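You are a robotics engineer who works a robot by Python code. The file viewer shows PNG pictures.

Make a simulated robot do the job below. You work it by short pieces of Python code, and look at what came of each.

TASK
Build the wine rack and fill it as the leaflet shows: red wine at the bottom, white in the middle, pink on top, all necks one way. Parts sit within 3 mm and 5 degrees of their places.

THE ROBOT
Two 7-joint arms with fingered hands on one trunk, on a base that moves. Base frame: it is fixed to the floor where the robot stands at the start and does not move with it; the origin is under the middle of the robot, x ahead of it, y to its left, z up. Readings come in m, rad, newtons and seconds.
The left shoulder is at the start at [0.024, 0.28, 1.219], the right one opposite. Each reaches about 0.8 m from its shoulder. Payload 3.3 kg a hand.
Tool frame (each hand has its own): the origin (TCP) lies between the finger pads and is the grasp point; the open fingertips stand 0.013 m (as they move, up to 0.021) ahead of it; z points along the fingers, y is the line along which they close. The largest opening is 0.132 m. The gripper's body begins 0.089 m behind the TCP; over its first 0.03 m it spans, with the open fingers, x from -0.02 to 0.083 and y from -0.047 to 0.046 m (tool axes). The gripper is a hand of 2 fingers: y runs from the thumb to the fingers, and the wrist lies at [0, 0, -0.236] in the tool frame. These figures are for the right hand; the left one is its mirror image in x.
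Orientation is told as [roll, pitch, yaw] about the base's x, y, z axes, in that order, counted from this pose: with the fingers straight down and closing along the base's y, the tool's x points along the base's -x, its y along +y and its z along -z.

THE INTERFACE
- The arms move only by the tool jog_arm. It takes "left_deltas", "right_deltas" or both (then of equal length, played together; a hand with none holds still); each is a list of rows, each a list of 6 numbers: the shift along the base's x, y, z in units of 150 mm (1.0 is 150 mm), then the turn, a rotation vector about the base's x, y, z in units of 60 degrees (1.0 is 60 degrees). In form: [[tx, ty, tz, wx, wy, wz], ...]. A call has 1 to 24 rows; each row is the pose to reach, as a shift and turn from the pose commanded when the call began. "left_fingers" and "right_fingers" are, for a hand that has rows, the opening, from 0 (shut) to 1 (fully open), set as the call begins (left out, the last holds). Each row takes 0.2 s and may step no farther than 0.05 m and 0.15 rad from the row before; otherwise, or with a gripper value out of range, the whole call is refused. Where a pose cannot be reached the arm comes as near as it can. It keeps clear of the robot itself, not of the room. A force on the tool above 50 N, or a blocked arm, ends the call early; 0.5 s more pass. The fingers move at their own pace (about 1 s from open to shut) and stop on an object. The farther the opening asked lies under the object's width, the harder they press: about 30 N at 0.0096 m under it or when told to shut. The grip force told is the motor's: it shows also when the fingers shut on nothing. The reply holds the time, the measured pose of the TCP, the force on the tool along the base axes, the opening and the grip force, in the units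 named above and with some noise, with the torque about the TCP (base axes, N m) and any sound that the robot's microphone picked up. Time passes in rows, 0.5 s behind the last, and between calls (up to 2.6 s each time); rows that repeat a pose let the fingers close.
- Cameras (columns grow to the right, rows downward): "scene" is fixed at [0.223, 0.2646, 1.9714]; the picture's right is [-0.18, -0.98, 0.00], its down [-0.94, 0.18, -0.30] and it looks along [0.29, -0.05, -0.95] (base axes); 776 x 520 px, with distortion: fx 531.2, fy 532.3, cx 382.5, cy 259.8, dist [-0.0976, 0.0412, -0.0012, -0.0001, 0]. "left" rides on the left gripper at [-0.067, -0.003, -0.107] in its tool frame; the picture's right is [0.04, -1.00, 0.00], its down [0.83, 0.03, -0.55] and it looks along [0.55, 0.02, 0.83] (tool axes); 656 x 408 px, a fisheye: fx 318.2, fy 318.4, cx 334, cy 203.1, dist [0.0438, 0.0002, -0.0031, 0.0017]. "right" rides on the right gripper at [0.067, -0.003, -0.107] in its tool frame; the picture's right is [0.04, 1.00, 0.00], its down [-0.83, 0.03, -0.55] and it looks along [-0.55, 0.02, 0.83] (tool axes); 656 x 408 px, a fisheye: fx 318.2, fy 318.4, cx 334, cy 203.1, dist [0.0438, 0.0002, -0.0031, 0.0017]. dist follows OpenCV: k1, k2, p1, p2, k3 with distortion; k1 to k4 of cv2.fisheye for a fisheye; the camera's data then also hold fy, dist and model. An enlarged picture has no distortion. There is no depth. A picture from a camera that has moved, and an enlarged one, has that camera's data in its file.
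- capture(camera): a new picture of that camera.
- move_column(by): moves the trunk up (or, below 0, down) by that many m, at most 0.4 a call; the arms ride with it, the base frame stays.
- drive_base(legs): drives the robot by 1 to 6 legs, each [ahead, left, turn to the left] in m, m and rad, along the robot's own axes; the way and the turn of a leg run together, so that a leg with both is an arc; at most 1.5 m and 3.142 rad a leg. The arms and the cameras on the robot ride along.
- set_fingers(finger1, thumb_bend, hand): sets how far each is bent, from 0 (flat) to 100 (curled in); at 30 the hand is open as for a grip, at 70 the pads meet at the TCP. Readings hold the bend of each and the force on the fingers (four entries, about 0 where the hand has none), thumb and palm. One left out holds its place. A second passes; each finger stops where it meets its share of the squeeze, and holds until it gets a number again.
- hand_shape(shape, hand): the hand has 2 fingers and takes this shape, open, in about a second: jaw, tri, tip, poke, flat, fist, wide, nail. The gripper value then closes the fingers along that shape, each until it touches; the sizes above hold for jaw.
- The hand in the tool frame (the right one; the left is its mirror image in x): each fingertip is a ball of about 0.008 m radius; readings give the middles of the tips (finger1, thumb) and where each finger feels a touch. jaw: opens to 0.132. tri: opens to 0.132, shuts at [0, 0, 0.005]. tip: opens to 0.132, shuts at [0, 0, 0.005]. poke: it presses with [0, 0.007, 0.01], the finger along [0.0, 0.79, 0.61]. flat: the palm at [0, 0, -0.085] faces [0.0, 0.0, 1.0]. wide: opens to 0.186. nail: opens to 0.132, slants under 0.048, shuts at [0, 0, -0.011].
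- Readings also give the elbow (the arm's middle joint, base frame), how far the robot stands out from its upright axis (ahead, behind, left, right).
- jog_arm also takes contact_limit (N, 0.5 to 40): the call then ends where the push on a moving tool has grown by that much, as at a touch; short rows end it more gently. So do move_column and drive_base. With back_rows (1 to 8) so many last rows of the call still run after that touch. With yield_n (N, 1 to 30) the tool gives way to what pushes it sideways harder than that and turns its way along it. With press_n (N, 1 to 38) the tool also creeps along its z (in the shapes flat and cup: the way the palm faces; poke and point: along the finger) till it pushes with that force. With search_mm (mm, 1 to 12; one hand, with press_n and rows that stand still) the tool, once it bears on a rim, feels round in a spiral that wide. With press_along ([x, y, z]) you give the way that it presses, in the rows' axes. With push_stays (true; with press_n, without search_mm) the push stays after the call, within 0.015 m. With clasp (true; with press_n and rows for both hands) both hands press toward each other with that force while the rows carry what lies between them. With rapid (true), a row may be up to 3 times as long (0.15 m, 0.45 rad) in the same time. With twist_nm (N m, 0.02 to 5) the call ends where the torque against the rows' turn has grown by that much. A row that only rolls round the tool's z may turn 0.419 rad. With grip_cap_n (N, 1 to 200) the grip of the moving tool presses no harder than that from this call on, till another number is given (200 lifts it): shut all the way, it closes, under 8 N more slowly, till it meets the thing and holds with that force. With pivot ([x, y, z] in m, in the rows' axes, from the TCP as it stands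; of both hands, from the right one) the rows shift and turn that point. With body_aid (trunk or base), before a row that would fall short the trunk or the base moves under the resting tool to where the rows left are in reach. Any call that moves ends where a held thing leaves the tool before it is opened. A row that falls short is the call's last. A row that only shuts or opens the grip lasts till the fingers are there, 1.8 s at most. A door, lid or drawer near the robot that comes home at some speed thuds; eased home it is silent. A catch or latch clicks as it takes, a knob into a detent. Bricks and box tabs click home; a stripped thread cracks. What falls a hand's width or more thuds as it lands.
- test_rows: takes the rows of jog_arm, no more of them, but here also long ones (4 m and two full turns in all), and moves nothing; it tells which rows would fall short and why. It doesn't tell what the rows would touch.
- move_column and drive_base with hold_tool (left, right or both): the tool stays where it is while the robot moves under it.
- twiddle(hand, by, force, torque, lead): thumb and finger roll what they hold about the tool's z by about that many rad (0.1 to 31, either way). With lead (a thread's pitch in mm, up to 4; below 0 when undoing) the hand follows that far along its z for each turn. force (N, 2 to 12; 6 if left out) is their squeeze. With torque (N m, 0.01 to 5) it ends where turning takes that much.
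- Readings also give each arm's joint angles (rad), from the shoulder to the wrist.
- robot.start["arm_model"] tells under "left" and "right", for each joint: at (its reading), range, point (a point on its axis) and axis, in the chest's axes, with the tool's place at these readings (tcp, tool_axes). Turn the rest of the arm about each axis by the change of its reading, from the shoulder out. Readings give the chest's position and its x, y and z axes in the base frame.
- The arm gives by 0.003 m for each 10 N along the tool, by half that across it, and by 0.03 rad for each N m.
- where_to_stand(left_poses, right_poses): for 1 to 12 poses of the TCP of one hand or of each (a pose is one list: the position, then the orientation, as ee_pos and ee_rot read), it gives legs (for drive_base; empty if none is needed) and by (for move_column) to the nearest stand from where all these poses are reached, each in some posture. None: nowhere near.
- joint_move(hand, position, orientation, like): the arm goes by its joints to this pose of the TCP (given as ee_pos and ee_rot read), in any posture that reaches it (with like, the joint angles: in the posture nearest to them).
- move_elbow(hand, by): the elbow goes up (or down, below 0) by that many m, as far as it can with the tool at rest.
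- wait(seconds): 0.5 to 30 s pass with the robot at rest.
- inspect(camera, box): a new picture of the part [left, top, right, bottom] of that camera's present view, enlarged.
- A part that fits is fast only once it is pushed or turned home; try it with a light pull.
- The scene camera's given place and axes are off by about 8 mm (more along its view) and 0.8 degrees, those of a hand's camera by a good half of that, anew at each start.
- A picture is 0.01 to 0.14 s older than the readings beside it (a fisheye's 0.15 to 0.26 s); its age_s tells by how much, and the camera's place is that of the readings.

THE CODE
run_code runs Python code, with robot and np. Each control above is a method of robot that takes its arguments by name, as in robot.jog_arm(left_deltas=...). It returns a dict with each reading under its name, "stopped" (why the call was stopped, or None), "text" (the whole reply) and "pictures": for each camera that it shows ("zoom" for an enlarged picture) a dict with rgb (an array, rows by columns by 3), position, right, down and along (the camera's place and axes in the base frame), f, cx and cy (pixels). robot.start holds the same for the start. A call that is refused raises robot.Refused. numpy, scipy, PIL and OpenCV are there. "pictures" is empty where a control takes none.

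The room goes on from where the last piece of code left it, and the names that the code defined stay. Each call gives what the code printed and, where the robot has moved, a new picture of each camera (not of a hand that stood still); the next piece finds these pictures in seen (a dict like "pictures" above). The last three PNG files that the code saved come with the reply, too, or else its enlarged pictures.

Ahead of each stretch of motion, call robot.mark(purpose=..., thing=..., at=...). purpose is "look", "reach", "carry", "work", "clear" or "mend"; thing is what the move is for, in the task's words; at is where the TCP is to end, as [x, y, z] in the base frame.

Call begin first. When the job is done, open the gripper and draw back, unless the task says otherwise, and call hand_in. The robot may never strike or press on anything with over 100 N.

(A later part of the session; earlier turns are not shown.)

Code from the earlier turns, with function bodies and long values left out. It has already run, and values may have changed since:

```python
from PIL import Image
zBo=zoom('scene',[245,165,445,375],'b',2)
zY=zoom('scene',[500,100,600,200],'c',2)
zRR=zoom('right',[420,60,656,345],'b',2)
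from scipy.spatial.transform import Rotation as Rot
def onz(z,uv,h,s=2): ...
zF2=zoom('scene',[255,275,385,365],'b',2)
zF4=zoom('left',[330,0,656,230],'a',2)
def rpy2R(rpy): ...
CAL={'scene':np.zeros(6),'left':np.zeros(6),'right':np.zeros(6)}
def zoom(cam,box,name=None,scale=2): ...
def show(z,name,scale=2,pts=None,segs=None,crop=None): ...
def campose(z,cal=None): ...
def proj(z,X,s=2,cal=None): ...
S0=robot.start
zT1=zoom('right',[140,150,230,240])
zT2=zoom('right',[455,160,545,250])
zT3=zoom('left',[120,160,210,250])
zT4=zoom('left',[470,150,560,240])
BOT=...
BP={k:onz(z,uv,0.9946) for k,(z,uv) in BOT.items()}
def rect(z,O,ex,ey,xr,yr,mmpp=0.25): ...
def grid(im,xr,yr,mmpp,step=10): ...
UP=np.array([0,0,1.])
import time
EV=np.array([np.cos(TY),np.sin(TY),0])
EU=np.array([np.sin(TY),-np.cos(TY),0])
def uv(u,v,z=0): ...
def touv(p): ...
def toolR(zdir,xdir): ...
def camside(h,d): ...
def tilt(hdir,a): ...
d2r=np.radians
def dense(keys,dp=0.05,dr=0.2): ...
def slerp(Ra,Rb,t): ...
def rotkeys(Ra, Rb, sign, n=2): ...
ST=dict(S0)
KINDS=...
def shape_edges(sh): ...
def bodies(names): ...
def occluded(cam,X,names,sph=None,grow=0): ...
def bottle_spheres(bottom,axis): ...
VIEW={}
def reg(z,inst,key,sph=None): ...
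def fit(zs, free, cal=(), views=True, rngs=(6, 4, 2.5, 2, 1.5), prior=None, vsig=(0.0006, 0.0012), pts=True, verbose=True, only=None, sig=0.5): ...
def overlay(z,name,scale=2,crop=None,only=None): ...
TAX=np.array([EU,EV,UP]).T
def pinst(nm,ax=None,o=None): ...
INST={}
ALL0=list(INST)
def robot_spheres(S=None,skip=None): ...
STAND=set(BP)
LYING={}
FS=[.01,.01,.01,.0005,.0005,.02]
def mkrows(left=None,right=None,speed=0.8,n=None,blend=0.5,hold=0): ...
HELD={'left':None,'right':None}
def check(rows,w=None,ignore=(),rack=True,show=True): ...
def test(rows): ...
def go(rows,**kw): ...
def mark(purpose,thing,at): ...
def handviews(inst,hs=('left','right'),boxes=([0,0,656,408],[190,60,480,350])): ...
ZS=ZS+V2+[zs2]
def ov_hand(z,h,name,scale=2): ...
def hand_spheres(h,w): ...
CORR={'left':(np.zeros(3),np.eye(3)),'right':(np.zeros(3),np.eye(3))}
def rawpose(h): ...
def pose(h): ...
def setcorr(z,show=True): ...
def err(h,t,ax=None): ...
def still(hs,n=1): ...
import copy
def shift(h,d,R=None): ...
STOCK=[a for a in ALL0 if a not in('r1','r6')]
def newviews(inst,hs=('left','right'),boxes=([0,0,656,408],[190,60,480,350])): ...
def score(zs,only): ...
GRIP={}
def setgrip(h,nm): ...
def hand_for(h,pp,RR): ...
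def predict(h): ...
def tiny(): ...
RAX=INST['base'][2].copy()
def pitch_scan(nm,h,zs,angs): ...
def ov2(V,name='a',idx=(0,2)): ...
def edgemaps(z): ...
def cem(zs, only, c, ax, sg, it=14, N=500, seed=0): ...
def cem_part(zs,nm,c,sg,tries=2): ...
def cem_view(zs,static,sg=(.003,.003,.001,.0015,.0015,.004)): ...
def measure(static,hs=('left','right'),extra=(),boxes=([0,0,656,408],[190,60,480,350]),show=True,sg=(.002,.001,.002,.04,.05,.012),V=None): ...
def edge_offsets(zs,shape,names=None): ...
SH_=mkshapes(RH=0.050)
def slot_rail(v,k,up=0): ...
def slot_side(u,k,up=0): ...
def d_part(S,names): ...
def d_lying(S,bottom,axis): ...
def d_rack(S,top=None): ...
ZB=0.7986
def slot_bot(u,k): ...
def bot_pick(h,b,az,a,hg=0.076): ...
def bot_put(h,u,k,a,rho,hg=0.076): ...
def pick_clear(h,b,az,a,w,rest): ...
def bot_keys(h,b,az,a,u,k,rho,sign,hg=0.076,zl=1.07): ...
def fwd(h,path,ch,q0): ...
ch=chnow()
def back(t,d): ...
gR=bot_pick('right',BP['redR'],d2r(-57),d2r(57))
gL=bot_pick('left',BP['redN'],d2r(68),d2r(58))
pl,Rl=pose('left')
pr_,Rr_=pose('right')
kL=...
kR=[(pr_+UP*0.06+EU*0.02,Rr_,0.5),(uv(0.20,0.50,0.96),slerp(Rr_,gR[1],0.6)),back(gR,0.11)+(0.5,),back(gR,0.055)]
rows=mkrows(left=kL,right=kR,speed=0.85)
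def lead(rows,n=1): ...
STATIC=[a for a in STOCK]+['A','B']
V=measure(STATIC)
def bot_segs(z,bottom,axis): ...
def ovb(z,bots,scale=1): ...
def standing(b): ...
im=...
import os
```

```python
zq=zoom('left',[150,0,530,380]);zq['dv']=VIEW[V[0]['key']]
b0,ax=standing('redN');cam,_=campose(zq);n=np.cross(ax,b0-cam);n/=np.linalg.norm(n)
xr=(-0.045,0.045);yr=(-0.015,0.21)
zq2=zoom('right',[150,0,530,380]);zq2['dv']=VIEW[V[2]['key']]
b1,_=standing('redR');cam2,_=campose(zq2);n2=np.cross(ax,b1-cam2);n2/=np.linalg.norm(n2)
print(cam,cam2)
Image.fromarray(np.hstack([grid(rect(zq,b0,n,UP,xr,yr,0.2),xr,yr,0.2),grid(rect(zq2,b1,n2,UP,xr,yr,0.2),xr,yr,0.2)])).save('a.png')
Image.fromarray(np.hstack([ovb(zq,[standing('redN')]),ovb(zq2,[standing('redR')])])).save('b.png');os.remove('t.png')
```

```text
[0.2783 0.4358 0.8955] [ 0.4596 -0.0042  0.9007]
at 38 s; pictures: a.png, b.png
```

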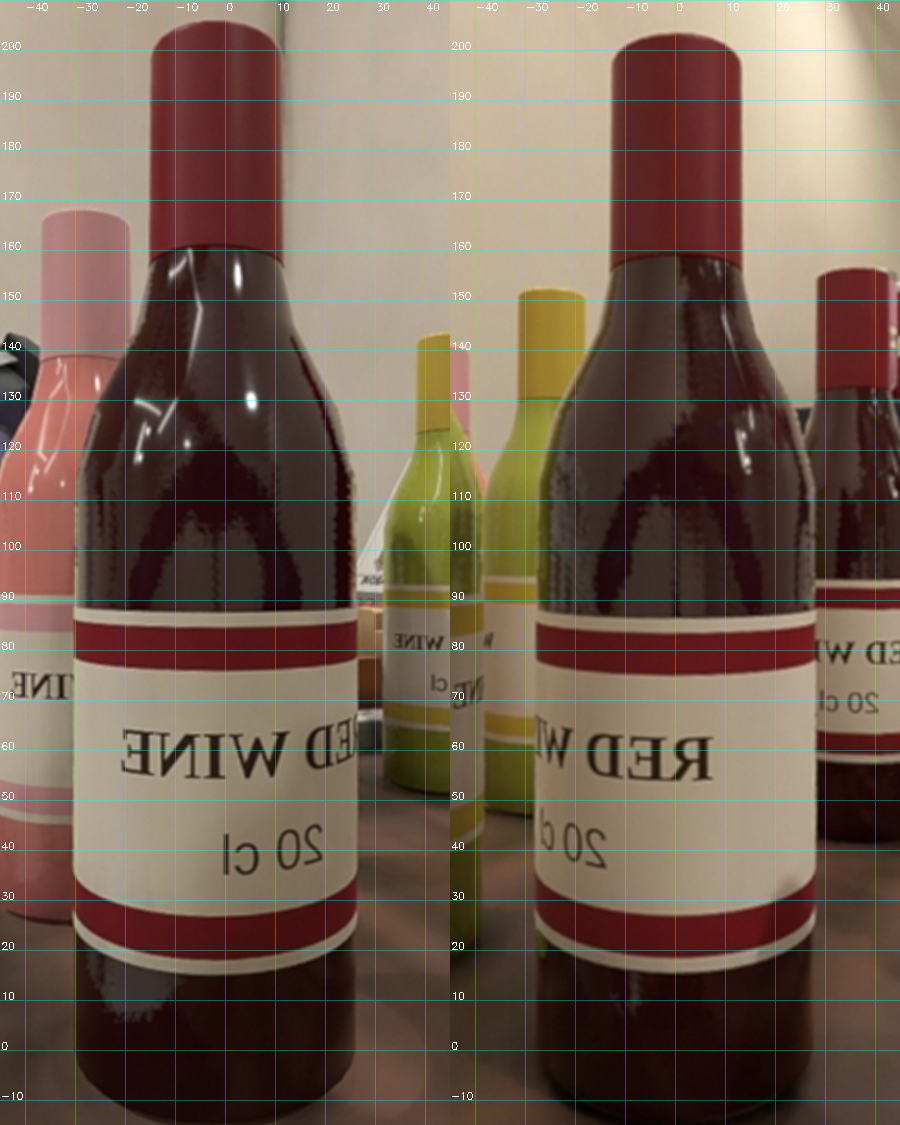

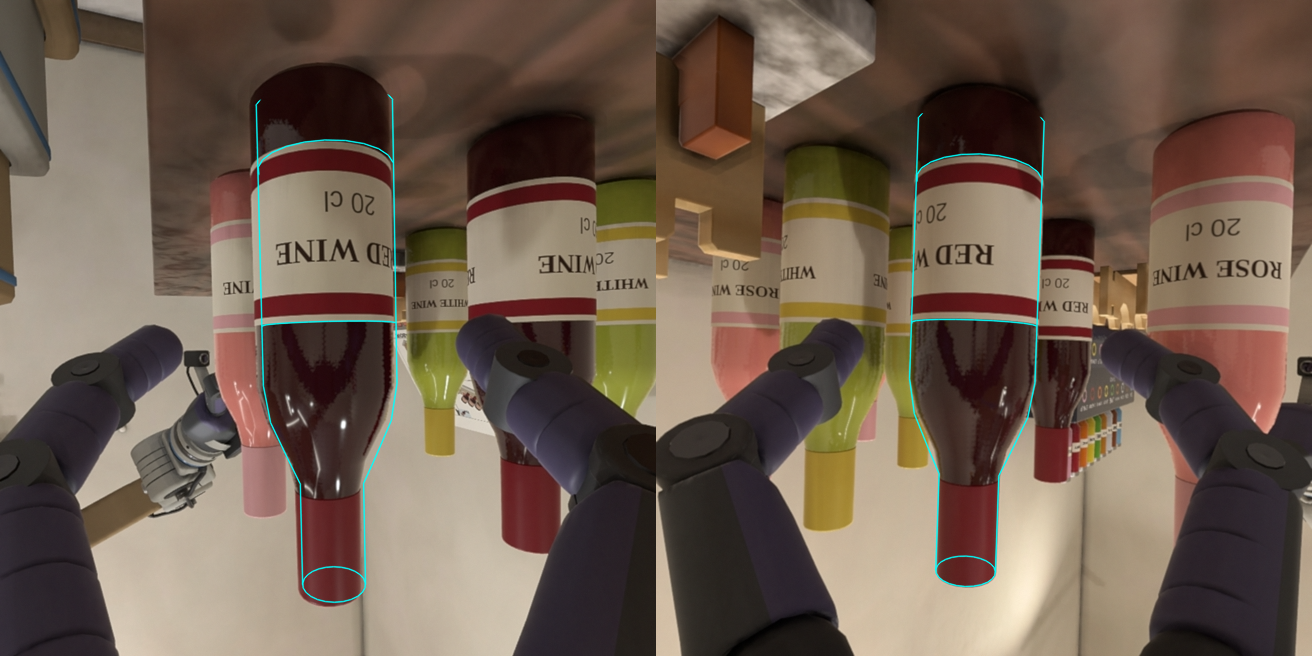

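```python
src=r'''
BPR=[(0.027,0.004),(0.027,0.026),(0.0273,0.029),(0.0273,0.087),(0.027,0.09),(0.027,0.113),(0.0257,0.121),(0.022,0.132),(0.0165,0.143),(0.0138,0.152),(0.013,0.157),(0.013,0.196)]
def bot_edges(cam,bottom,axis):
    sg=[];n=np.cross(axis,bottom-cam);n/=np.linalg.norm(n);m=np.cross(n,axis);hc=(cam-bottom)@axis;D=np.linalg.norm((cam-bottom)-axis*hc);m=m*np.sign(m@(cam-bottom))
    for (r0,h0),(r1,h1) in zip(BPR[:-1],BPR[1:]):
        if h1-h0<0.004: continue
        k=(r1-r0)/(h1-h0);c=(r0+k*(hc-h0))/D
        if abs(c)<0.9:
            for s in (1,-1): e=s*n*np.sqrt(1-c*c)+m*c;sg.append((bottom+axis*h0+r0*e,bottom+axis*h1+r1*e))
    t=np.linspace(0,2*np.pi,19)
    for r_,h_,al in ((0.013,0.196,hc>0.196),(0.013,0.1565,False),(0.0273,0.0277,False),(0.0273,0.0888,False),(0.0262,0.001,hc<0)):
        Q=bottom+axis*h_+r_*(np.outer(np.cos(t),n)+np.outer(np.sin(t),m));sg+=[(a,b) for a,b in zip(Q[:-1],Q[1:]) if al or ((a+b)/2-bottom)@m>r_*(r_/D+0.2)]
    return np.array(sg)
KINDS['bottle']=[]
def samples(z,step=5.0,only=None):
    cam,Rc=campose(z);out=[];Hh,Ww=z['rgb'].shape[:2];Es=[]
    for nm,sh,p,R,use in bodies(z['inst']):
        if use and not (only and nm not in only): Es.append((nm,sh,shape_edges(sh)@R.T+p))
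    bots=[nm for nm in z['inst'] if INST[nm][0]=='bottle']
    for nm in bots:
        if not (only and nm not in only): Es.append((nm,'bottle',bot_edges(cam,INST[nm][1],INST[nm][2][:,2])))
    for nm,sh,E in Es:
        dz=(E-cam)@Rc[:,2];Q=proj(z,E.reshape(-1,3),1).reshape(-1,2,2);Ls=np.linalg.norm(Q[:,1]-Q[:,0],axis=1)
        for j in np.where((dz.min(1)>0.01)&(Ls>=4)&(Ls<3000))[0]:
            a,b=E[j];l=Ls[j];n=int(max(1,min(14,(l-4)//step)));m=min(0.3,2.5/l)
            for t in m+(1-2*m)*(np.arange(n)+0.5)/n: out.append((nm,a+(b-a)*t,(Q[j,1]-Q[j,0])/l,j,sh))
    if not out: return None
    X=np.array([o[1] for o in out]);U=proj(z,X,1);NM=np.array([o[0] for o in out])
    idx=np.where((U[:,0]>6)&(U[:,0]<Ww-7)&(U[:,1]>6)&(U[:,1]<Hh-7))[0]
    if not len(idx): return None
    idx=idx[~occluded(cam,X[idx],z['inst'],z.get('sph'),0.001)]
    for nm in bots:
        if len(idx): idx=idx[~(occluded(cam,X[idx],[],bottle_spheres(INST[nm][1],INST[nm][2][:,2]))&(NM[idx]!=nm))]
    if not len(idx): return None
    return dict(nm=NM[idx],X=X[idx],U=U[idx],T=np.array([out[i][2] for i in idx]),e=np.array([out[i][3] for i in idx]),sh=np.array([out[i][4] for i in idx]))
def bot_sph(): return np.zeros((0,4))
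'''
open('lib8.py','w').write(src);exec(src)
for b in BP: INST[b]=['bottle',np.r_[BP[b][:2],ZB],np.eye(3)]
BOTS=list(BP)
sph0=robot_spheres(S0)
reg(zBo,BOTS,'s',sph0);reg(zY,BOTS,'s',sph0);reg(zF2,BOTS,'s',sph0);reg(zF4,BOTS,'l0',robot_spheres(S0,'left'))
zRR['inst']=ALL0+BOTS;zRR['sph']=robot_spheres(S0,'right')
zT=reg(zoom('scene',[255,175,425,375]),STATIC+BOTS,'s',robot_spheres())
zK=reg(zoom('scene',[385,135,565,285]),STATIC+BOTS,'s',robot_spheres())
VB=[reg(z,STATIC+BOTS,V[i]['key'],robot_spheres(ST,z['cam'])) for z,i in ((V[0],0),(zq,0),(V[2],2),(zq2,2))]
FB=[.004,.004,.002,.0003,.0003,1e-4]
fit([zBo,zY,zF2,zT],{b:[.004,.004,.0005,.0003,.0003,1e-4] for b in BOTS},rngs=(5,3,2))
t0=time.time()
ZS=[z for z in ZS if z not in []] if 0 else ZS
ZG=ZS+[zBo,zY,zF2,zF4,zT,zK]+VB
fr={a:FS for a in ALL0};fr.update({b:FB for b in BOTS});fr.update({'A':FS,'B':FS})
sd=fit(ZG,fr,cal=('scene','left','right'),rngs=(5,3,2,1.5),vsig=np.array([.0015,.0015,.0008,.0012,.0012,.002]));print(time.time()-t0)
for a in ['r2','R1','base','A','B']+BOTS: pinst(a)
print(CAL);print({k:VIEW[k].round(4) for k in {z['key'] for z in ZG}})
ov2(VB,'a',(1,3))
```

```text
[('s', 442, 442, 0.46), ('s', 156, 156, 0.67), ('s', 234, 241, 0.76), ('s', 1088, 1090, 0.38)]
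[('s', 175, 177, 0.13), ('s', 911, 915, 0.2), ('s', 634, 640, 0.17), ('s', 760, 763, 0.19), ('r', 175, 179, 0.15), ('r', 1481, 1511, 0.34), ('r', 1119, 1128, 0.21), ('l', 1020, 1056, 0.22), ('l', 499, 505, 0.21), ('r', 1572, 1598, 0.24), ('r', 88, 88, 0.45), ('l', 1317, 1337, 0.22), ('l', 1068, 1087, 0.36), ('l', 615, 638, 0.36), ('r', 950, 971, 0.34), ('r', 553, 586, 0.3), ('s', 810, 816, 0.15), ('s', 442, 442, 0.46), ('s', 157, 158, 0.55), ('s', 227, 240, 0.63), ('l', 595, 621, 0.6), ('s', 1084, 1093, 0.31), ('s', 655, 655, 0.21), ('l', 457, 464, 0.46), ('l', 451, 502, 0.53), ('r', 409, 414, 0.37), ('r', 780, 795, 0.5)]
9.025941133499146
r2 [-460.1  593.5  854.9] rot deg [-0.02  0.    0.12]
R1 [-380.1  729.6  893.1] rot deg [0.07 0.01 0.09]
base [204.7 624.6 845.2] rot deg [-0.01  0.01  3.19]
A [202.9 662.7 870.8] rot deg [-0.   -0.    3.14]
B [206.7 586.8 871.1] rot deg [-0.    0.01  3.2 ]
pinkL [-194.3  780.1  797.8] rot deg [-0.    0.01 73.7 ]
pinkR [-41.4 731.8 798.5] rot deg [-0.    0.01 73.7 ]
whL [-145.6  669.4  798.4] rot deg [ 0.    0.01 73.7 ]
whR [-23.3 626.8 798.4] rot deg [-0.    0.02 73.7 ]
redR [-23.6 537.  798.4] rot deg [ 0.01  0.01 73.7 ]
redM [-182.   561.1  798.7] rot deg [-0.01  0.02 73.7 ]
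redN [-180.1  454.2  798.9] rot deg [ 0.   -0.02 73.7 ]
pinkN [-89.  449.6 798.7] rot deg [ 0.02  0.02 73.7 ]
whFar [421.7 649.5 803.4] rot deg [ 0.   -0.01 73.7 ]
{'scene': array([-0.0048,  0.003 ,  0.014 ,  0.0007,  0.0031, -0.005 ]), 'left': array([-0.0013, -0.0041,  0.0046,  0.0058, -0.0043, -0.0083]), 'right': array([-0.0028, -0.002 , -0.0087,  0.0051, -0.0082,  0.0035])}
{'r13': array([ 0.0006, -0.0005,  0.0001,  0.    , -0.0003,  0.0018]), 'l3': array([ 0.0016,  0.0001,  0.0002,  0.0007, -0.0001,  0.0001]), 'l0': array([-0.0004,  0.0001,  0.0006, -0.0005,  0.0003, -0.0025]), 's': array([0., 0., 0., 0., 0., 0.]), 'l1': array([-0.0004,  0.0023, -0.0011, -0.0003,  0.0015,  0.0011]), 'r0': array([ 0.0001, -0.001 ,  0.0006,  0.0006, -0.0005, -0.0002]), 'r3': array([ 0.0009, -0.0006, -0.0012,  0.0001,  0.0019, -0.0003]), 'l13': array([-0.0001,  0.0014, -0.0002,  0.0004,  0.0017, -0.0012]), 'r1': array([ 0.0009,  0.0025,  0.0004, -0.0031,  0.0005, -0.    ])}
at 38 s; pictures: a.png
```

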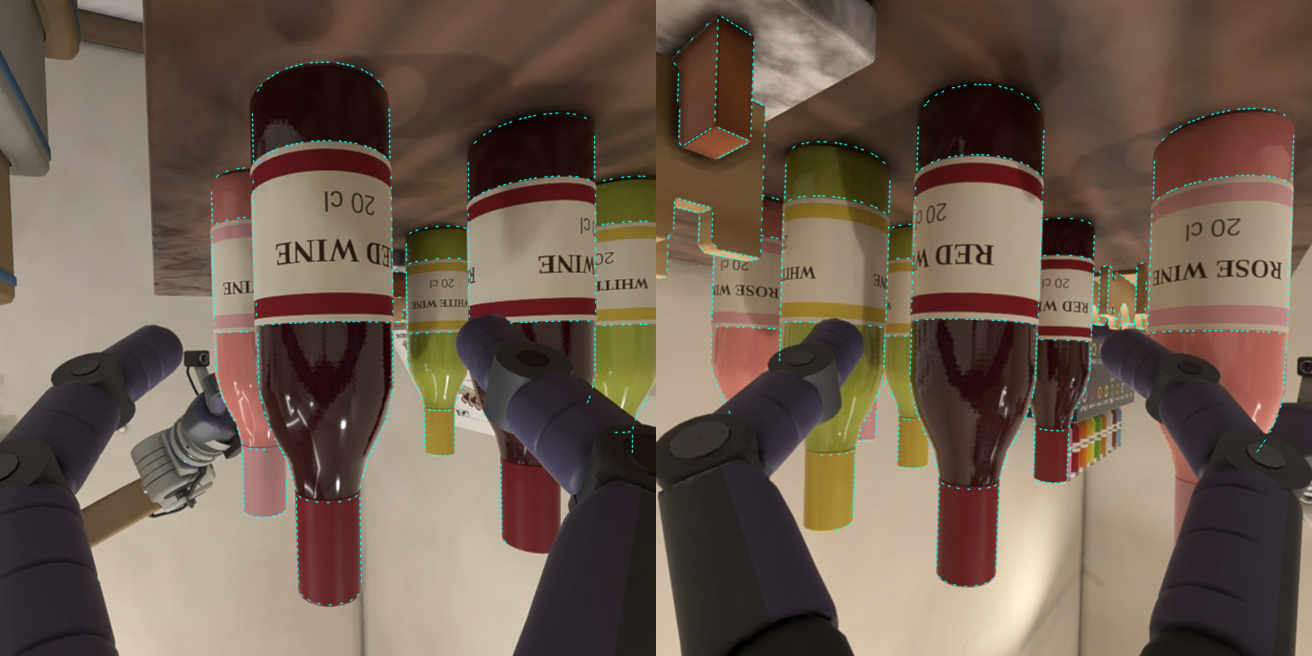

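```python
INST['whFar'][1][2]=ZB;fit([zY,zK],{'whFar':[.01,.01,1e-5,.0003,.0003,1e-4]},rngs=(12,8,5,3,2));pinst('whFar')
for b in BOTS: BP[b]=np.r_[INST[b][1][:2],0.9946]
setcorr(VB[0]);setcorr(VB[2])
gR=bot_pick('right',BP['redR'],d2r(-57),d2r(57))
rows=mkrows(right=[gR],n=5);check(rows,ignore=['redR'])
r=go(rows);err('right',gR)
r=go(still(['right'],2),right_fingers=0)
print(ST['right_fingertips'],ST['right_finger forces'])
def setgrip(h,nm):
    p,R=pose(h);k,pp,RR=INST[nm];GRIP[h]=(nm,R.T@(pp-p),R.T@RR)
    if k=='bottle':
        S=bottle_spheres(GRIP[h][1],GRIP[h][2][:,2]);S=S[1:];S[:,3]-=0.002
        ring=[np.r_[GRIP[h][1]+GRIP[h][2]@[0.021*np.cos(t),0.021*np.sin(t),0.006],0.006] for t in np.arange(8)*np.pi/4];HELD[h]=np.vstack([S,ring]);return
    P,T=SH_[k];xs=np.linspace(P[:,0].min()+0.005,P[:,0].max()-0.005,int(np.ptp(P[:,0])/0.02)+1);zs=np.linspace(P[:,1].min()+0.005,-0.005,4)
    L=np.array([[x,0,z] for x in xs for z in zs]);HELD[h]=np.c_[GRIP[h][1]+L@GRIP[h][2].T,np.full(len(L),0.006)]
STAND.discard('redR');setgrip('right','redR')
def statics(): return [a for a in STATIC]+list(STAND)+list(LYING)
def botinfo(h):
    nm,t,Rr=GRIP[h];ax=Rr[:,2];c=np.array([0,0,0.0045]);s=(c-t)@ax
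    print(nm,'grip height %.1f'%(s*1000),'axis offset',((t+ax*s-c)*1000).round(1),'angle to tool %.1f'%np.degrees(np.arctan2(abs(ax[0]),-ax[2])),'side %.1f'%np.degrees(ax[1]))
V=measure(statics(),hs=('right',),sg=(.002,.002,.002,.03,.03,1e-4));botinfo('right');ov2(V,'a',(0,1))
```

```text
[('s', 156, 156, 0.67), ('s', 653, 653, 0.21)]
whFar [424.4 651.1 798.6] rot deg [ 0.01 -0.01 73.7 ]
corr left [-1.3  0.2 -0.3] [-0.09  0.05 -0.07]
corr right [0.6 0.3 0.1] [ 0.02 -0.    0.1 ]
right 5 rows {'bottle': (0.02, 4), 'leaf': (0.224, 4), 'rack': (0.025, 4), 'other': (0.174, 4), 'marg': (0.177, 4)} qend [ 1.08 -0.22 -1.88  1.18 -0.09 -0.54 -0.13]
t 38.9 stopped None stand (np.float64(0.2049), np.float64(0.1404), np.float64(0.2)) chest z 1.2522 []
  right uvz [-0.0219  0.5354  0.878 ] F [0.1, -0.5, 0.1] T [-0.03, -0.02, -0.02] w 0.0762 grip 0.0 q [ 1.09 -0.22 -1.9   1.21 -0.08 -0.56 -0.11]
  >> ["right joints allow a turn about the tool's z of: [1.047, -0.349]"]
err right [-1.   0.2  1.2] [-0.22  0.37  0.02]
t 40.7 stopped None stand (np.float64(0.2049), np.float64(0.1404), np.float64(0.2)) chest z 1.2522 []
  right uvz [-0.0205  0.5357  0.878 ] F [1.5, 0.7, -1.1] T [0.02, -0.06, -0.01] w 0.0489 grip 30.1 q [ 1.09 -0.22 -1.9   1.21 -0.08 -0.56 -0.11]
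  >> ["right joints allow a turn about the tool's z of: [1.047, -0.349]"]
[[0.0005, 0.0315, 0.0044], [0.0005, -0.0312, 0.0044]] [26.8, 0.0, 0.1, 0.0, 27.9, 0.1]
[('r', 439, 442, 0.49), ('r', 541, 601, 0.43)]
corr right [ 1.6  0.2 -0.7] [0.01 0.07 0.14]
scores [0.74, 0.73]
redR [-233.   -75.3  -46.7] rot deg [-0.81 -0.03 70.08]
redR grip height 76.1 axis offset [-0.8  1.9  1.3] angle to tool 58.1 side 0.6
at 41 s; pictures: scene, right, a.png
```

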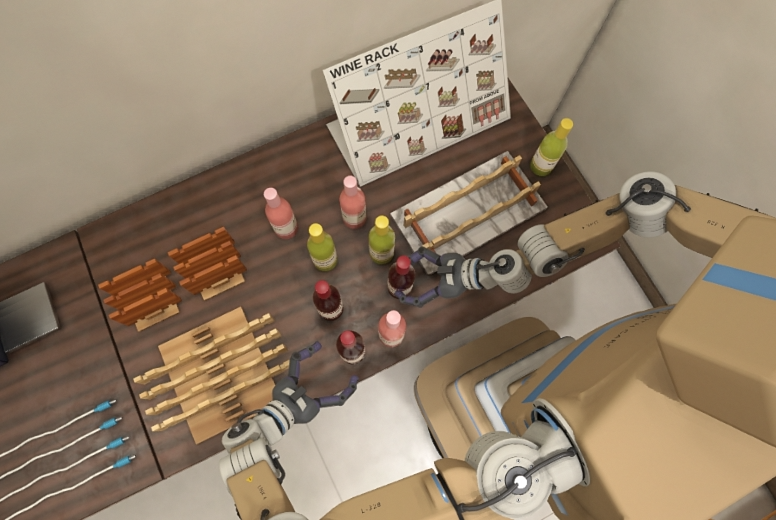

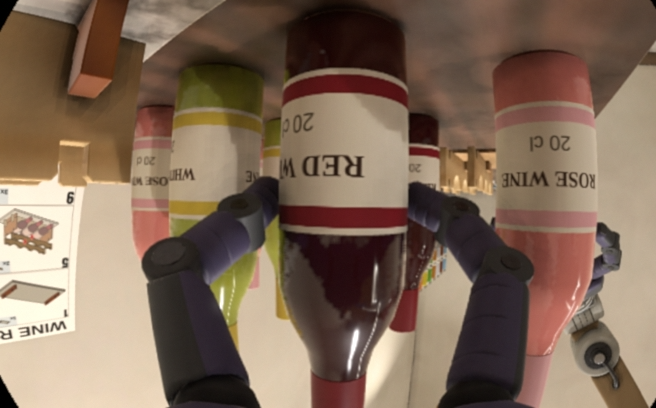

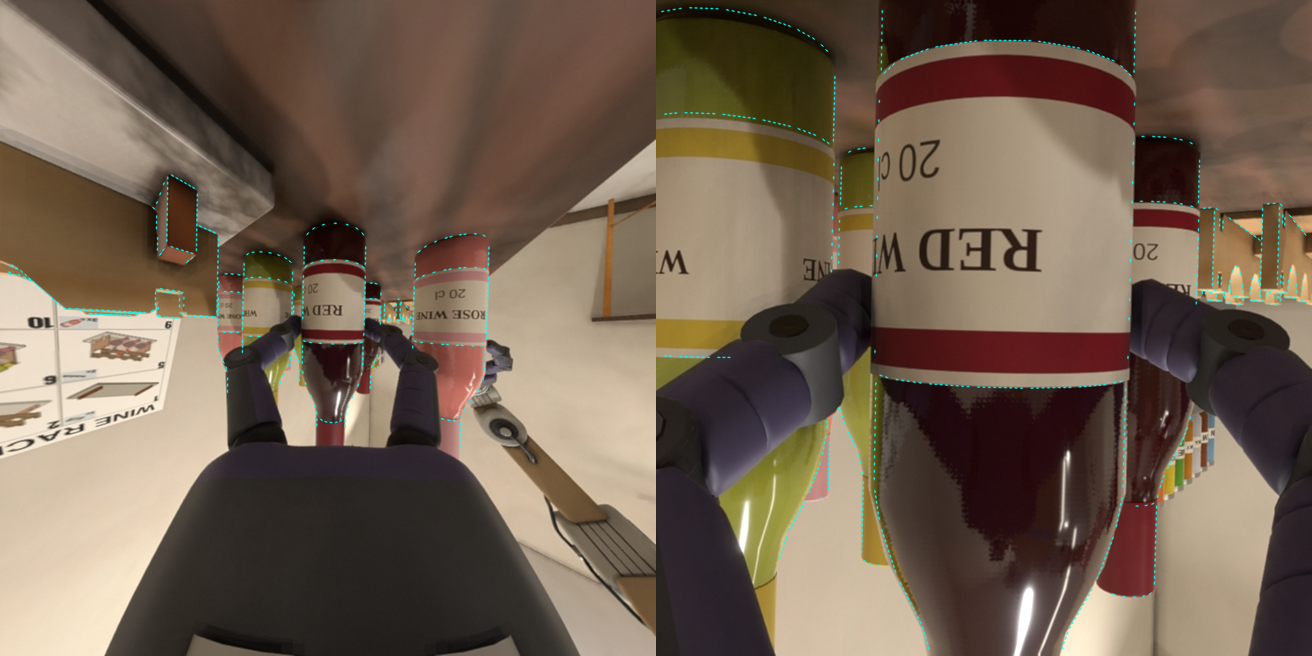

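```python
src=r'''
def bot_target(h,u,k,rho,up=0.0):
    nm,t,Rr=GRIP[h];ax=Rr[:,2];a=np.arctan2(abs(ax[0]),-ax[2]);_,R=bot_put(h,u,k,a,d2r(rho));b,d=slot_bot(u,k)
    c=np.cross(R@ax,d);R=Rot.from_rotvec(c).as_matrix()@R
    return b+UP*up-R@t,R
def slotinfo(nm,u,k):
    b,d=slot_bot(u,k);p=INST[nm][1];ax=INST[nm][2][:,2];c=p+ax*0.058;e=RAX.T@ax
    print(nm,'mid offset u,v,z',(RAX.T@(c-(b+d*0.058))*1000).round(1),'yaw %.1f neck-up %.1f'%(np.degrees(e[0]),np.degrees(e[2])))
'''
open('lib9.py','w').write(src);exec(src)
tR=bot_target('right',0.08,0,-5,0.04);p0,Ra=pose('right');f=rotkeys(Ra,tR[1],-1)
keys=[(p0+UP*0.12+EU*0.012-EV*0.008,Ra,(0.5,0.4)),(uv(0.14,0.55,1.02),f(0.4)),(tR[0]+UP*0.06,f(1.0),(0.4,0.6)),tR]
rows=mkrows(right=keys,speed=0.75);check(rows);test(rows)
```

```text
right 24 rows {'bottle': (0.03, 0), 'leaf': (0.142, 23), 'rack': (0.036, 0), 'heldrack': (0.028, 23), 'other': (0.184, 0), 'marg': (0.2, 0)} qend [ 1.8   0.07 -2.15  1.75 -0.92 -0.44 -1.52]
test: every row is in reach
right fingertips at the last pose, as now bent (base frame): [[0.675, -0.129, 0.918], [0.654, -0.069, 0.924]]
at 41 s; pictures: scene
```

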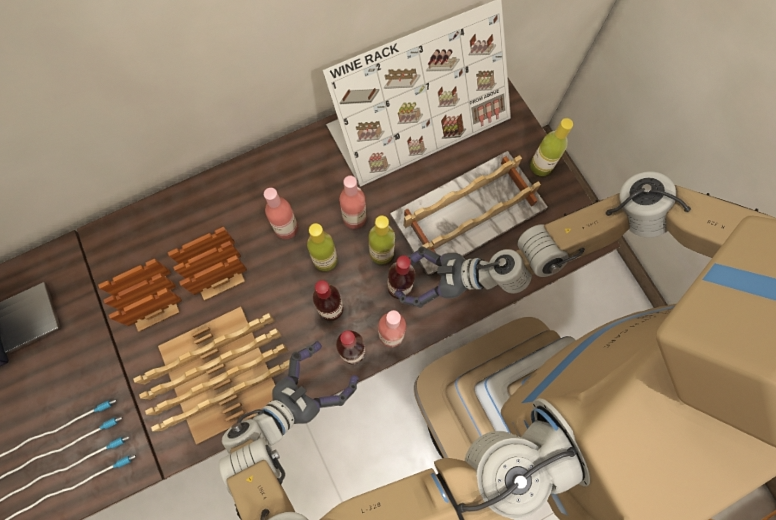

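```python
tR=bot_target('right',0.08,0,-5,0.09)
keys=[(p0+UP*0.12+EU*0.012-EV*0.008,Ra,(0.5,0.4)),(uv(0.14,0.55,1.02),f(0.45)),tR]
rows=mkrows(right=keys,speed=0.75);check(rows)
mark('carry','red wine bottle',bot_target('right',0.08,0,-5)[0])
r=go(rows)
V=measure(statics(),hs=('right',),sg=(.003,.003,.003,.08,.08,1e-4));botinfo('right');slotinfo('redR',0.08,0);ov2(V,'a',(0,1))
```

```text
right 24 rows {'bottle': (0.03, 0), 'leaf': (0.167, 23), 'rack': (0.036, 0), 'heldrack': (0.041, 0), 'other': (0.184, 0), 'marg': (0.2, 0)} qend [ 1.93  0.09 -2.1   1.82 -0.98 -0.34 -1.47]
t 46.0 stopped None stand (np.float64(0.2049), np.float64(0.1404), np.float64(0.2)) chest z 1.2533 []
  right uvz [0.2831 0.6086 0.9739] F [0.5, 0.6, -4.4] T [0.01, -0.01, 0.04] w 0.049 grip 29.7 q [ 1.93  0.1  -2.08  1.84 -0.99 -0.36 -1.46]
  >> ["right joints allow a turn about the tool's z of: [4.538, -1.745]"]
[('r', 756, 760, 0.45), ('r', 458, 475, 0.41)]
corr right [ 1.8  0.6 -0.7] [-0.16  0.   -0.39]
scores [0.76, 0.75]
redR [ 76.3  57.3 123.9] rot deg [ -89.87   11.46 -179.86]
redR grip height 75.0 axis offset [-0.4 -0.9  0.7] angle to tool 58.0 side 0.7
redR mid offset u,v,z [-3.6 -0.7 91. ] yaw 0.1 neck-up 0.1
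at 46 s; pictures: scene, right, a.png
```

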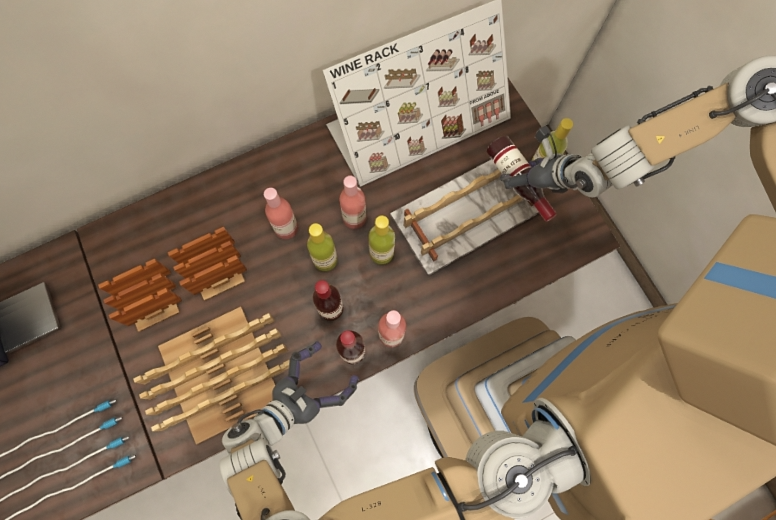

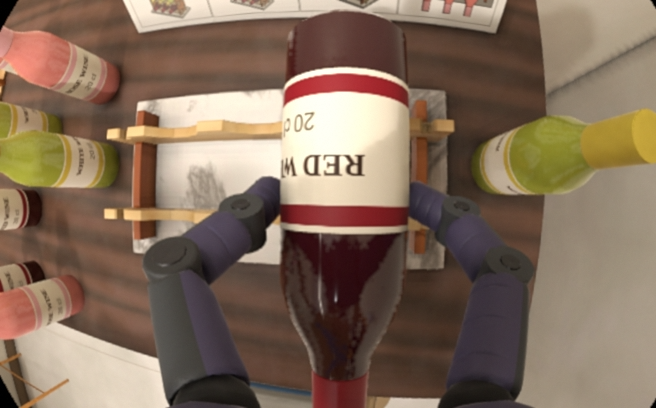

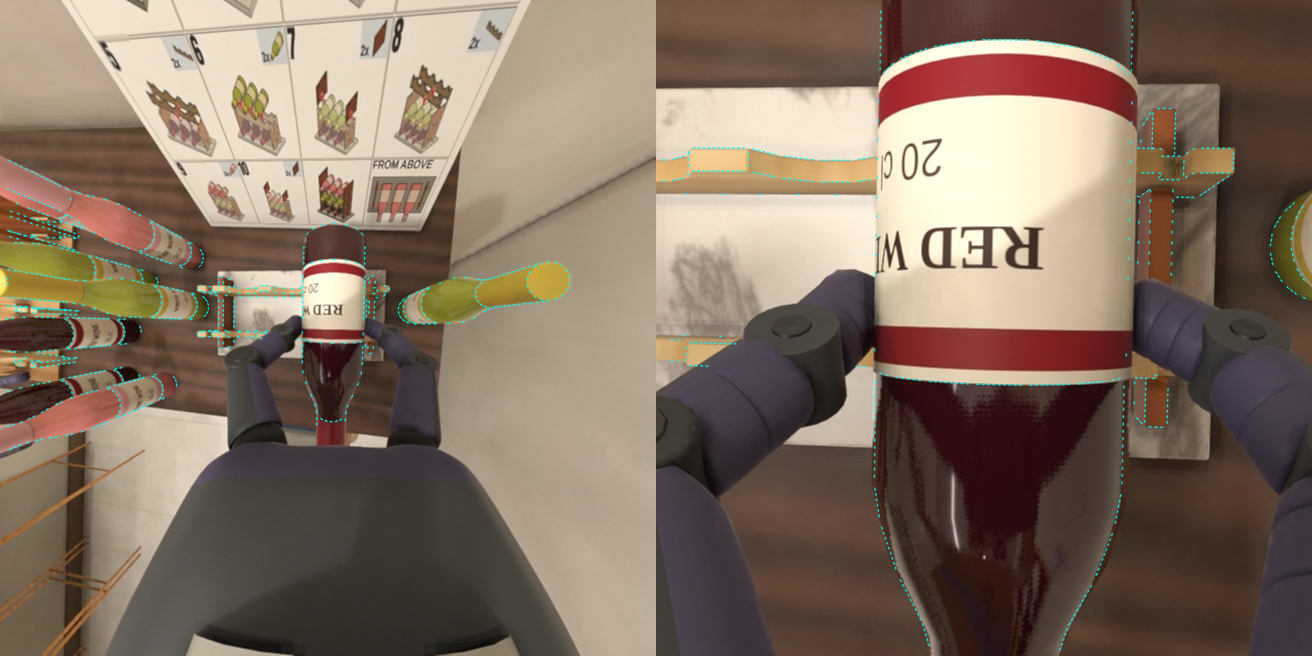

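```python
def camraw(z):
    R=np.array([z['right'],z['down'],z['along']]).T;U,_,Vt=np.linalg.svd(R);return np.array(z['position']),U@Vt
MOUNT={}
for h in ('left','right'):
    z=S0['pictures'][h];c,Rc=camraw(z);p=np.array(S0[h+'_ee_pos']);R=rpy2R(S0[h+'_ee_rot']);MOUNT[h]=(R.T@(c-p),R.T@Rc);print(h,MOUNT[h][0],Rot.from_matrix(MOUNT[h][1]).as_rotvec())
c,Rc=camraw(V[0]);p,R=rawpose('right');print(R.T@(c-p),Rot.from_matrix(R.T@Rc).as_rotvec())
c,Rc=camraw(seen['right']);print(R.T@(c-p),Rot.from_matrix(R.T@Rc).as_rotvec())
rr=robot.inspect(camera='right',box=[0,0,100,100]);print(rr.keys());tiny()
```

```text
left [-0.0657 -0.004  -0.1077] [-0.4634  0.4482 -1.4838]
right [ 0.067  -0.0014 -0.1055] [-0.4641 -0.4457  1.4833]
[ 0.0666 -0.0038 -0.107 ] [-0.4646 -0.4471  1.4826]
[ 0.0666 -0.0038 -0.107 ] [-0.4646 -0.4471  1.4826]
dict_keys(['stopped', 'text', '1.18 times; it has an f, cx and cy of its own', 'pictures'])
at 46 s; pictures: tiny.png
```

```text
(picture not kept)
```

```python
MOUNT={'right':(np.array([0.067,-0.003,-0.107]),Rot.from_rotvec([-0.4641,-0.4468,1.4831]).as_matrix()),'left':(np.array([-0.067,-0.003,-0.107]),Rot.from_rotvec([-0.4641,0.4468,-1.4831]).as_matrix())}
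def toolof(z,dv=True):
    c,Rc=camraw(z);t,Rm=MOUNT[z['cam']]
    if dv and 'dv' in z: c=c+z['dv'][:3];Rc=Rot.from_rotvec(z['dv'][3:]).as_matrix()@Rc
    R=Rc@Rm.T;return c-R@t,R
DRIFT={'left':np.zeros(6),'right':np.zeros(6)}
def setcorr(z,show=True):
    h=z['cam'];p,R=rawpose(h);pt,Rt=toolof(z);CORR[h]=(pt-p,Rt@R.T)
    if show: print('corr',h,(TAX.T@CORR[h][0]*1000).round(1),np.degrees(TAX.T@Rot.from_matrix(CORR[h][1]).as_rotvec()).round(2))
for z in (zT1,zT2,zT3,zT4): z.pop('dv',None);z.pop('key',None)
def tipof(z,t): p,R=toolof(z,False);return p+R@np.array(t)
KNOWN=[(zT1,(326,318),1,6,tipof(zT1,[0,-0.0745,0.005])),(zT2,(285,315),1,6,tipof(zT2,[0,0.074,0.005])),(zT3,(370,305),1,6,tipof(zT3,[0,0.074,0.005])),(zT4,(256,305),1,6,tipof(zT4,[0,-0.0745,0.005]))]
fr={a:FS for a in ALL0};fr.update({b:[.004,.004,.0005,.0003,.0003,1e-4] for b in BOTS});fr.update({'A':FS,'B':FS})
held=copy.deepcopy(INST['redR']);INST['redR']=['bottle',np.r_[BP['redR'][:2],ZB],np.eye(3)]
sd=fit(ZG,fr,cal=('scene','left','right'),rngs=(3,2,1.5),vsig=np.array([.0015,.0015,.001,.0012,.0012,.002]),verbose=False)
INST['redR']=held
for a in ['r2','R1','base','A','B']: pinst(a)
print(CAL);print([(np.array(q)-proj(z,Q,1)[0]).round(1) for z,q,_,_,Q in KNOWN])
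for b in STAND: BP[b]=np.r_[INST[b][1][:2],0.9946]
RC=INST['base'][1]*[1,1,0];ZF=INST['base'][1][2];RAX=Rot.from_euler('z',Rot.from_matrix(INST['base'][2]).as_euler('xyz')[2]).as_matrix();RU=RAX[:,0];RV=RAX[:,1]
setcorr(V[0]);setgrip('right','redR')
V=measure(statics(),hs=('right',),sg=(.003,.003,.003,.03,.03,1e-4),V=V);botinfo('right');slotinfo('redR',0.08,0);tiny()
```

```text
r2 [-459.7  592.7  855. ] rot deg [-0.   -0.    0.13]
R1 [-379.8  728.8  893.2] rot deg [0.1  0.02 0.11]
base [205.1 624.  845.3] rot deg [-0.01  0.01  3.2 ]
A [203.2 662.1 870.9] rot deg [ 0.   -0.01  3.15]
B [207.  586.2 871.1] rot deg [0.   0.02 3.22]
{'scene': array([-0.0039,  0.004 ,  0.0139,  0.0011,  0.0028, -0.0052]), 'left': array([-0.0007, -0.0024,  0.0046,  0.0058, -0.0041, -0.0079]), 'right': array([-0.0023, -0.0026, -0.0085,  0.0052, -0.0079,  0.0032])}
[array([-5.5,  1.3]), array([3.7, 3.5]), array([2.1, 0.3]), array([ -5.7, -11.3])]
corr right [ 1.1  0.2 -0.8] [-0.18 -0.01 -0.37]
[('r', 753, 755, 0.44), ('r', 455, 471, 0.38)]
corr right [ 1.  -1.  -0.4] [-0.19  0.   -0.37]
scores [0.76, 0.76]
redR [ 77.4  57.4 123.8] rot deg [-89.4   11.31 179.96]
redR grip height 75.9 axis offset [-0.2  1.2  0.4] angle to tool 57.6 side 0.4
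redR mid offset u,v,z [-2.7 -0.6 91.4] yaw -0.2 neck-up 0.6
at 46 s; pictures: tiny.png
```

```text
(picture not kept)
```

```python
def lay(h,nm,u,k,rho,stop=0.012):
    t1=bot_target(h,u,k,rho,stop);rows=mkrows(**{h:[t1]},speed=0.5);check(rows);go(rows)
    t0=bot_target(h,u,k,rho,-0.003);rows=mkrows(**{h:[t0]},n=4);check(rows);go(rows,contact_limit=4.5)
    V=measure(statics(),hs=(h,),sg=(.002,.002,.002,.02,.02,1e-4),show=False);botinfo(h);slotinfo(nm,u,k);return V
V=lay('right','redR',0.08,0,-5);ov2(V,'a',(0,1))
```

```text
right 5 rows {'bottle': (0.071, 4), 'leaf': (0.129, 4), 'rack': (0.015, 4), 'heldrack': (0.007, 4), 'other': (0.443, 0), 'marg': (0.393, 4)} qend [ 1.71  0.06 -2.17  1.7  -0.88 -0.51 -1.58]
t 47.3 stopped None stand (np.float64(0.2049), np.float64(0.1404), np.float64(0.2)) chest z 1.2538 []
  right uvz [0.2857 0.6069 0.8939] F [0.4, 0.7, -4.5] T [-0.04, 0.04, 0.0] w 0.049 grip 29.5 q [ 1.74  0.05 -2.2   1.73 -0.86 -0.51 -1.54]
  >> ["right joints allow a turn about the tool's z of: [5.061, -1.571]"]
right 4 rows {'bottle': (0.071, 3), 'leaf': (0.122, 3), 'rack': (0.006, 3), 'heldrack': (-0.003, 3), 'other': (0.456, 0), 'marg': (0.367, 0)} qend [ 1.67  0.06 -2.19  1.67 -0.85 -0.53 -1.6 ]
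t 49.0 stopped stopped in row 4 (right hand): the force on the tool changed by as much as was asked; the commanded pose now lies on the row's line, as far along as the tool got stand (np.float64(0.2049), np.float64(0.1404), np.float64(0.2)) chest z 1.2499 []
  right uvz [0.2853 0.6086 0.8812] F [1.2, -1.3, -2.3] T [-0.03, -0.01, -0.02] w 0.049 grip 30.1 q [ 1.69  0.06 -2.19  1.71 -0.86 -0.55 -1.58]
  >> ["right joints allow a turn about the tool's z of: [6.283, -1.571]", "stopped in row 4 (right hand): the force on the tool changed by as much as was asked; the commanded pose now lies on the row's line, as far along as the tool got"]
redR [78.3 59.2 33.6] rot deg [ -91.03   13.28 -179.64]
redR grip height 75.9 axis offset [-0.1  0.4  0.2] angle to tool 58.1 side 0.8
redR mid offset u,v,z [-1.1  1.2 -0.4] yaw 0.6 neck-up -1.0
at 49 s; pictures: scene, right, a.png
```

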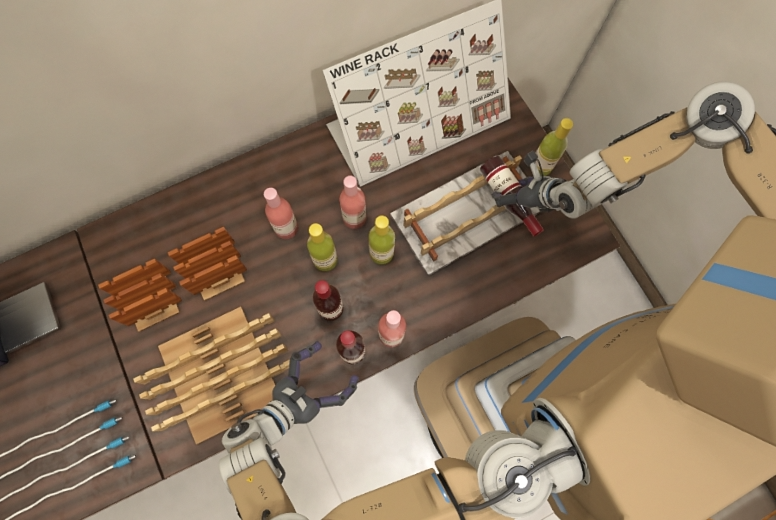

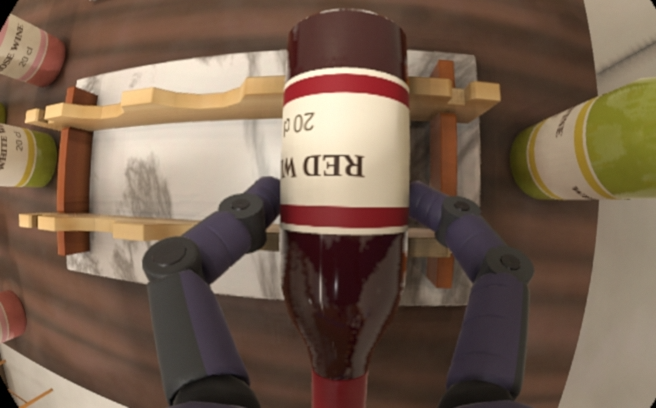

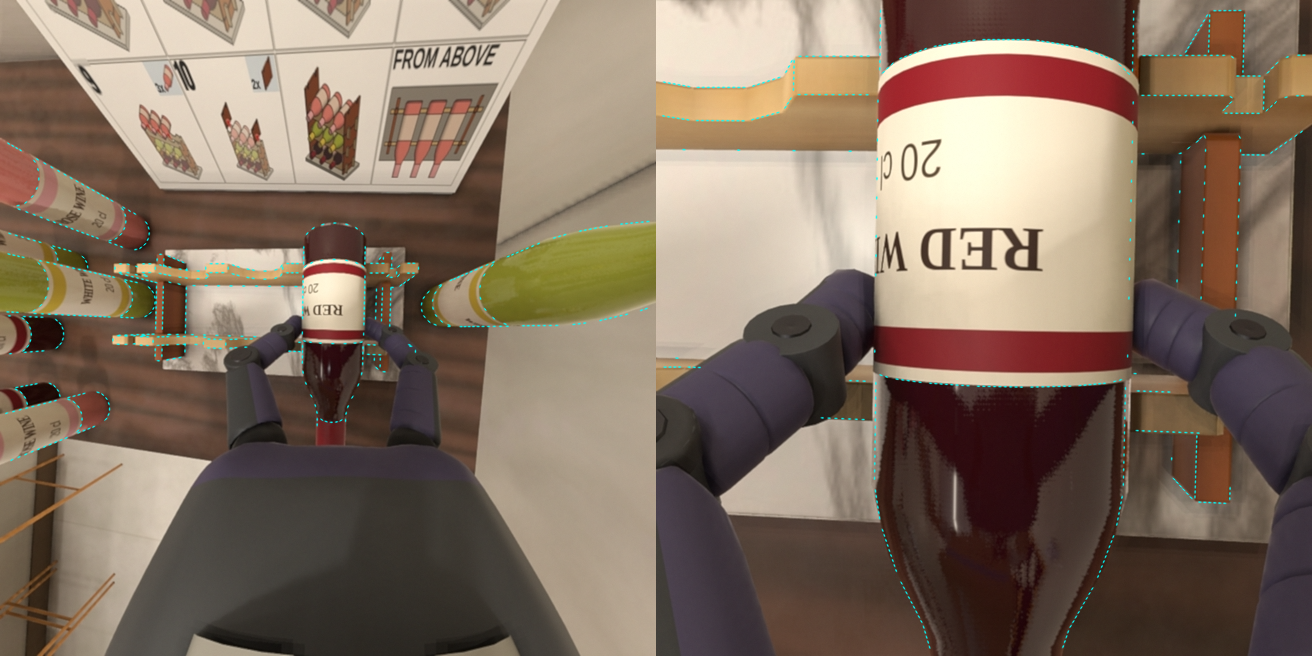

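```python
def drop(h,u,k):
    nm=GRIP[h][0];HELD[h]=None;LYING[nm]=(INST[nm][1].copy(),INST[nm][2][:,2].copy());return nm
drop('right',0.08,0)
Rside_R=toolR(tilt(-EU,d2r(30)),camside('right',EU))
PARK_R=(uv(0.46,0.47,1.08),Rside_R)
p,R=pose('right')
gL=bot_pick('left',BP['redN'],d2r(68),d2r(58))
rows=mkrows(right=[(p-R[:,2]*0.04+UP*0.04,R,0.5),PARK_R],left=[gL],speed=0.8)
check(rows,w={'right':0.062},ignore=['redN']);test(rows)
mark('clear','red wine bottle',PARK_R[0])
r=go(lead(rows),right_fingers=0.47);err('left',gL)
mark('reach','red wine bottle',gL[0])
V=measure(statics(),hs=('left','right'));err('left',gL)
zK=reg(zoom('scene',[385,135,565,285]),statics(),'s',robot_spheres())
def checkbot(nm,u,k,zs):
    fit(zs,{nm:[.003,.005,.0007,.01,.01,.01]},views=False,rngs=(6,4,3,2),verbose=False,only=[nm]);LYING[nm]=(INST[nm][1].copy(),INST[nm][2][:,2].copy());slotinfo(nm,u,k)
checkbot('redR',0.08,0,[zK]+V[2:]);overlay(zK,'a',1)
```

```text
left 20 rows {'bottle': (0.027, 19), 'leaf': (0.36, 19), 'rack': (0.238, 19), 'other': (0.446, 2), 'marg': (0.09, 0)} qend [ 1.22  1.46 -2.12  1.56 -0.04  0.82 -0.81]
right 20 rows {'bottle': (0.068, 0), 'leaf': (0.196, 0), 'rack': (0.005, 0), 'other': (0.446, 2), 'marg': (0.322, 19)} qend [ 2.14  1.11 -1.88  2.06 -1.14  0.59 -0.45]
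test: every row is in reach
left fingertips at the last pose, as now bent (base frame): [[0.347, 0.267, 0.876], [0.425, 0.329, 0.877]]
right fingertips at the last pose, as now bent (base frame): [[0.549, -0.315, 1.076], [0.61, -0.298, 1.077]]
t 54.3 stopped None stand (np.float64(0.2049), np.float64(0.1404), np.float64(0.2)) chest z 1.2478 []
  left uvz [-0.1822  0.453   0.8789] F [0.2, -0.5, 1.3] T [-0.01, 0.0, 0.03] w 0.082 grip 0.0 q [ 1.23  1.48 -2.1   1.59 -0.07  0.81 -0.83]
  right uvz [0.4591 0.4705 1.0805] F [0.4, -0.3, 0.6] T [0.01, 0.01, -0.04] w 0.0621 grip 0.1 q [ 2.1   1.12 -1.79  2.07 -1.19  0.59 -0.45]
  >> ["left joints allow a turn about the tool's z of: [2.269, -3.84]", "right joints allow a turn about the tool's z of: [3.491, -2.443]"]
err left [0.7 0.9 2.1] [ 0.06 -0.06  0.01]
[('l', 277, 284, 0.47), ('l', 363, 396, 0.65), ('r', 184, 185, 0.42), ('r', 629, 660, 0.4)]
corr left [-0.6 -1.4 -0.2] [ 0.07 -0.04 -0.26]
corr right [1.9 0.5 0.1] [0.09 0.1  0.38]
scores [0.75, 0.71]
err left [ 1.4 -0.7  2.2] [ 0.22 -0.15 -0.19]
redR mid offset u,v,z [-0.2  1.8  0.1] yaw -0.2 neck-up -0.1
at 54 s; pictures: scene, right, left, a.png
```

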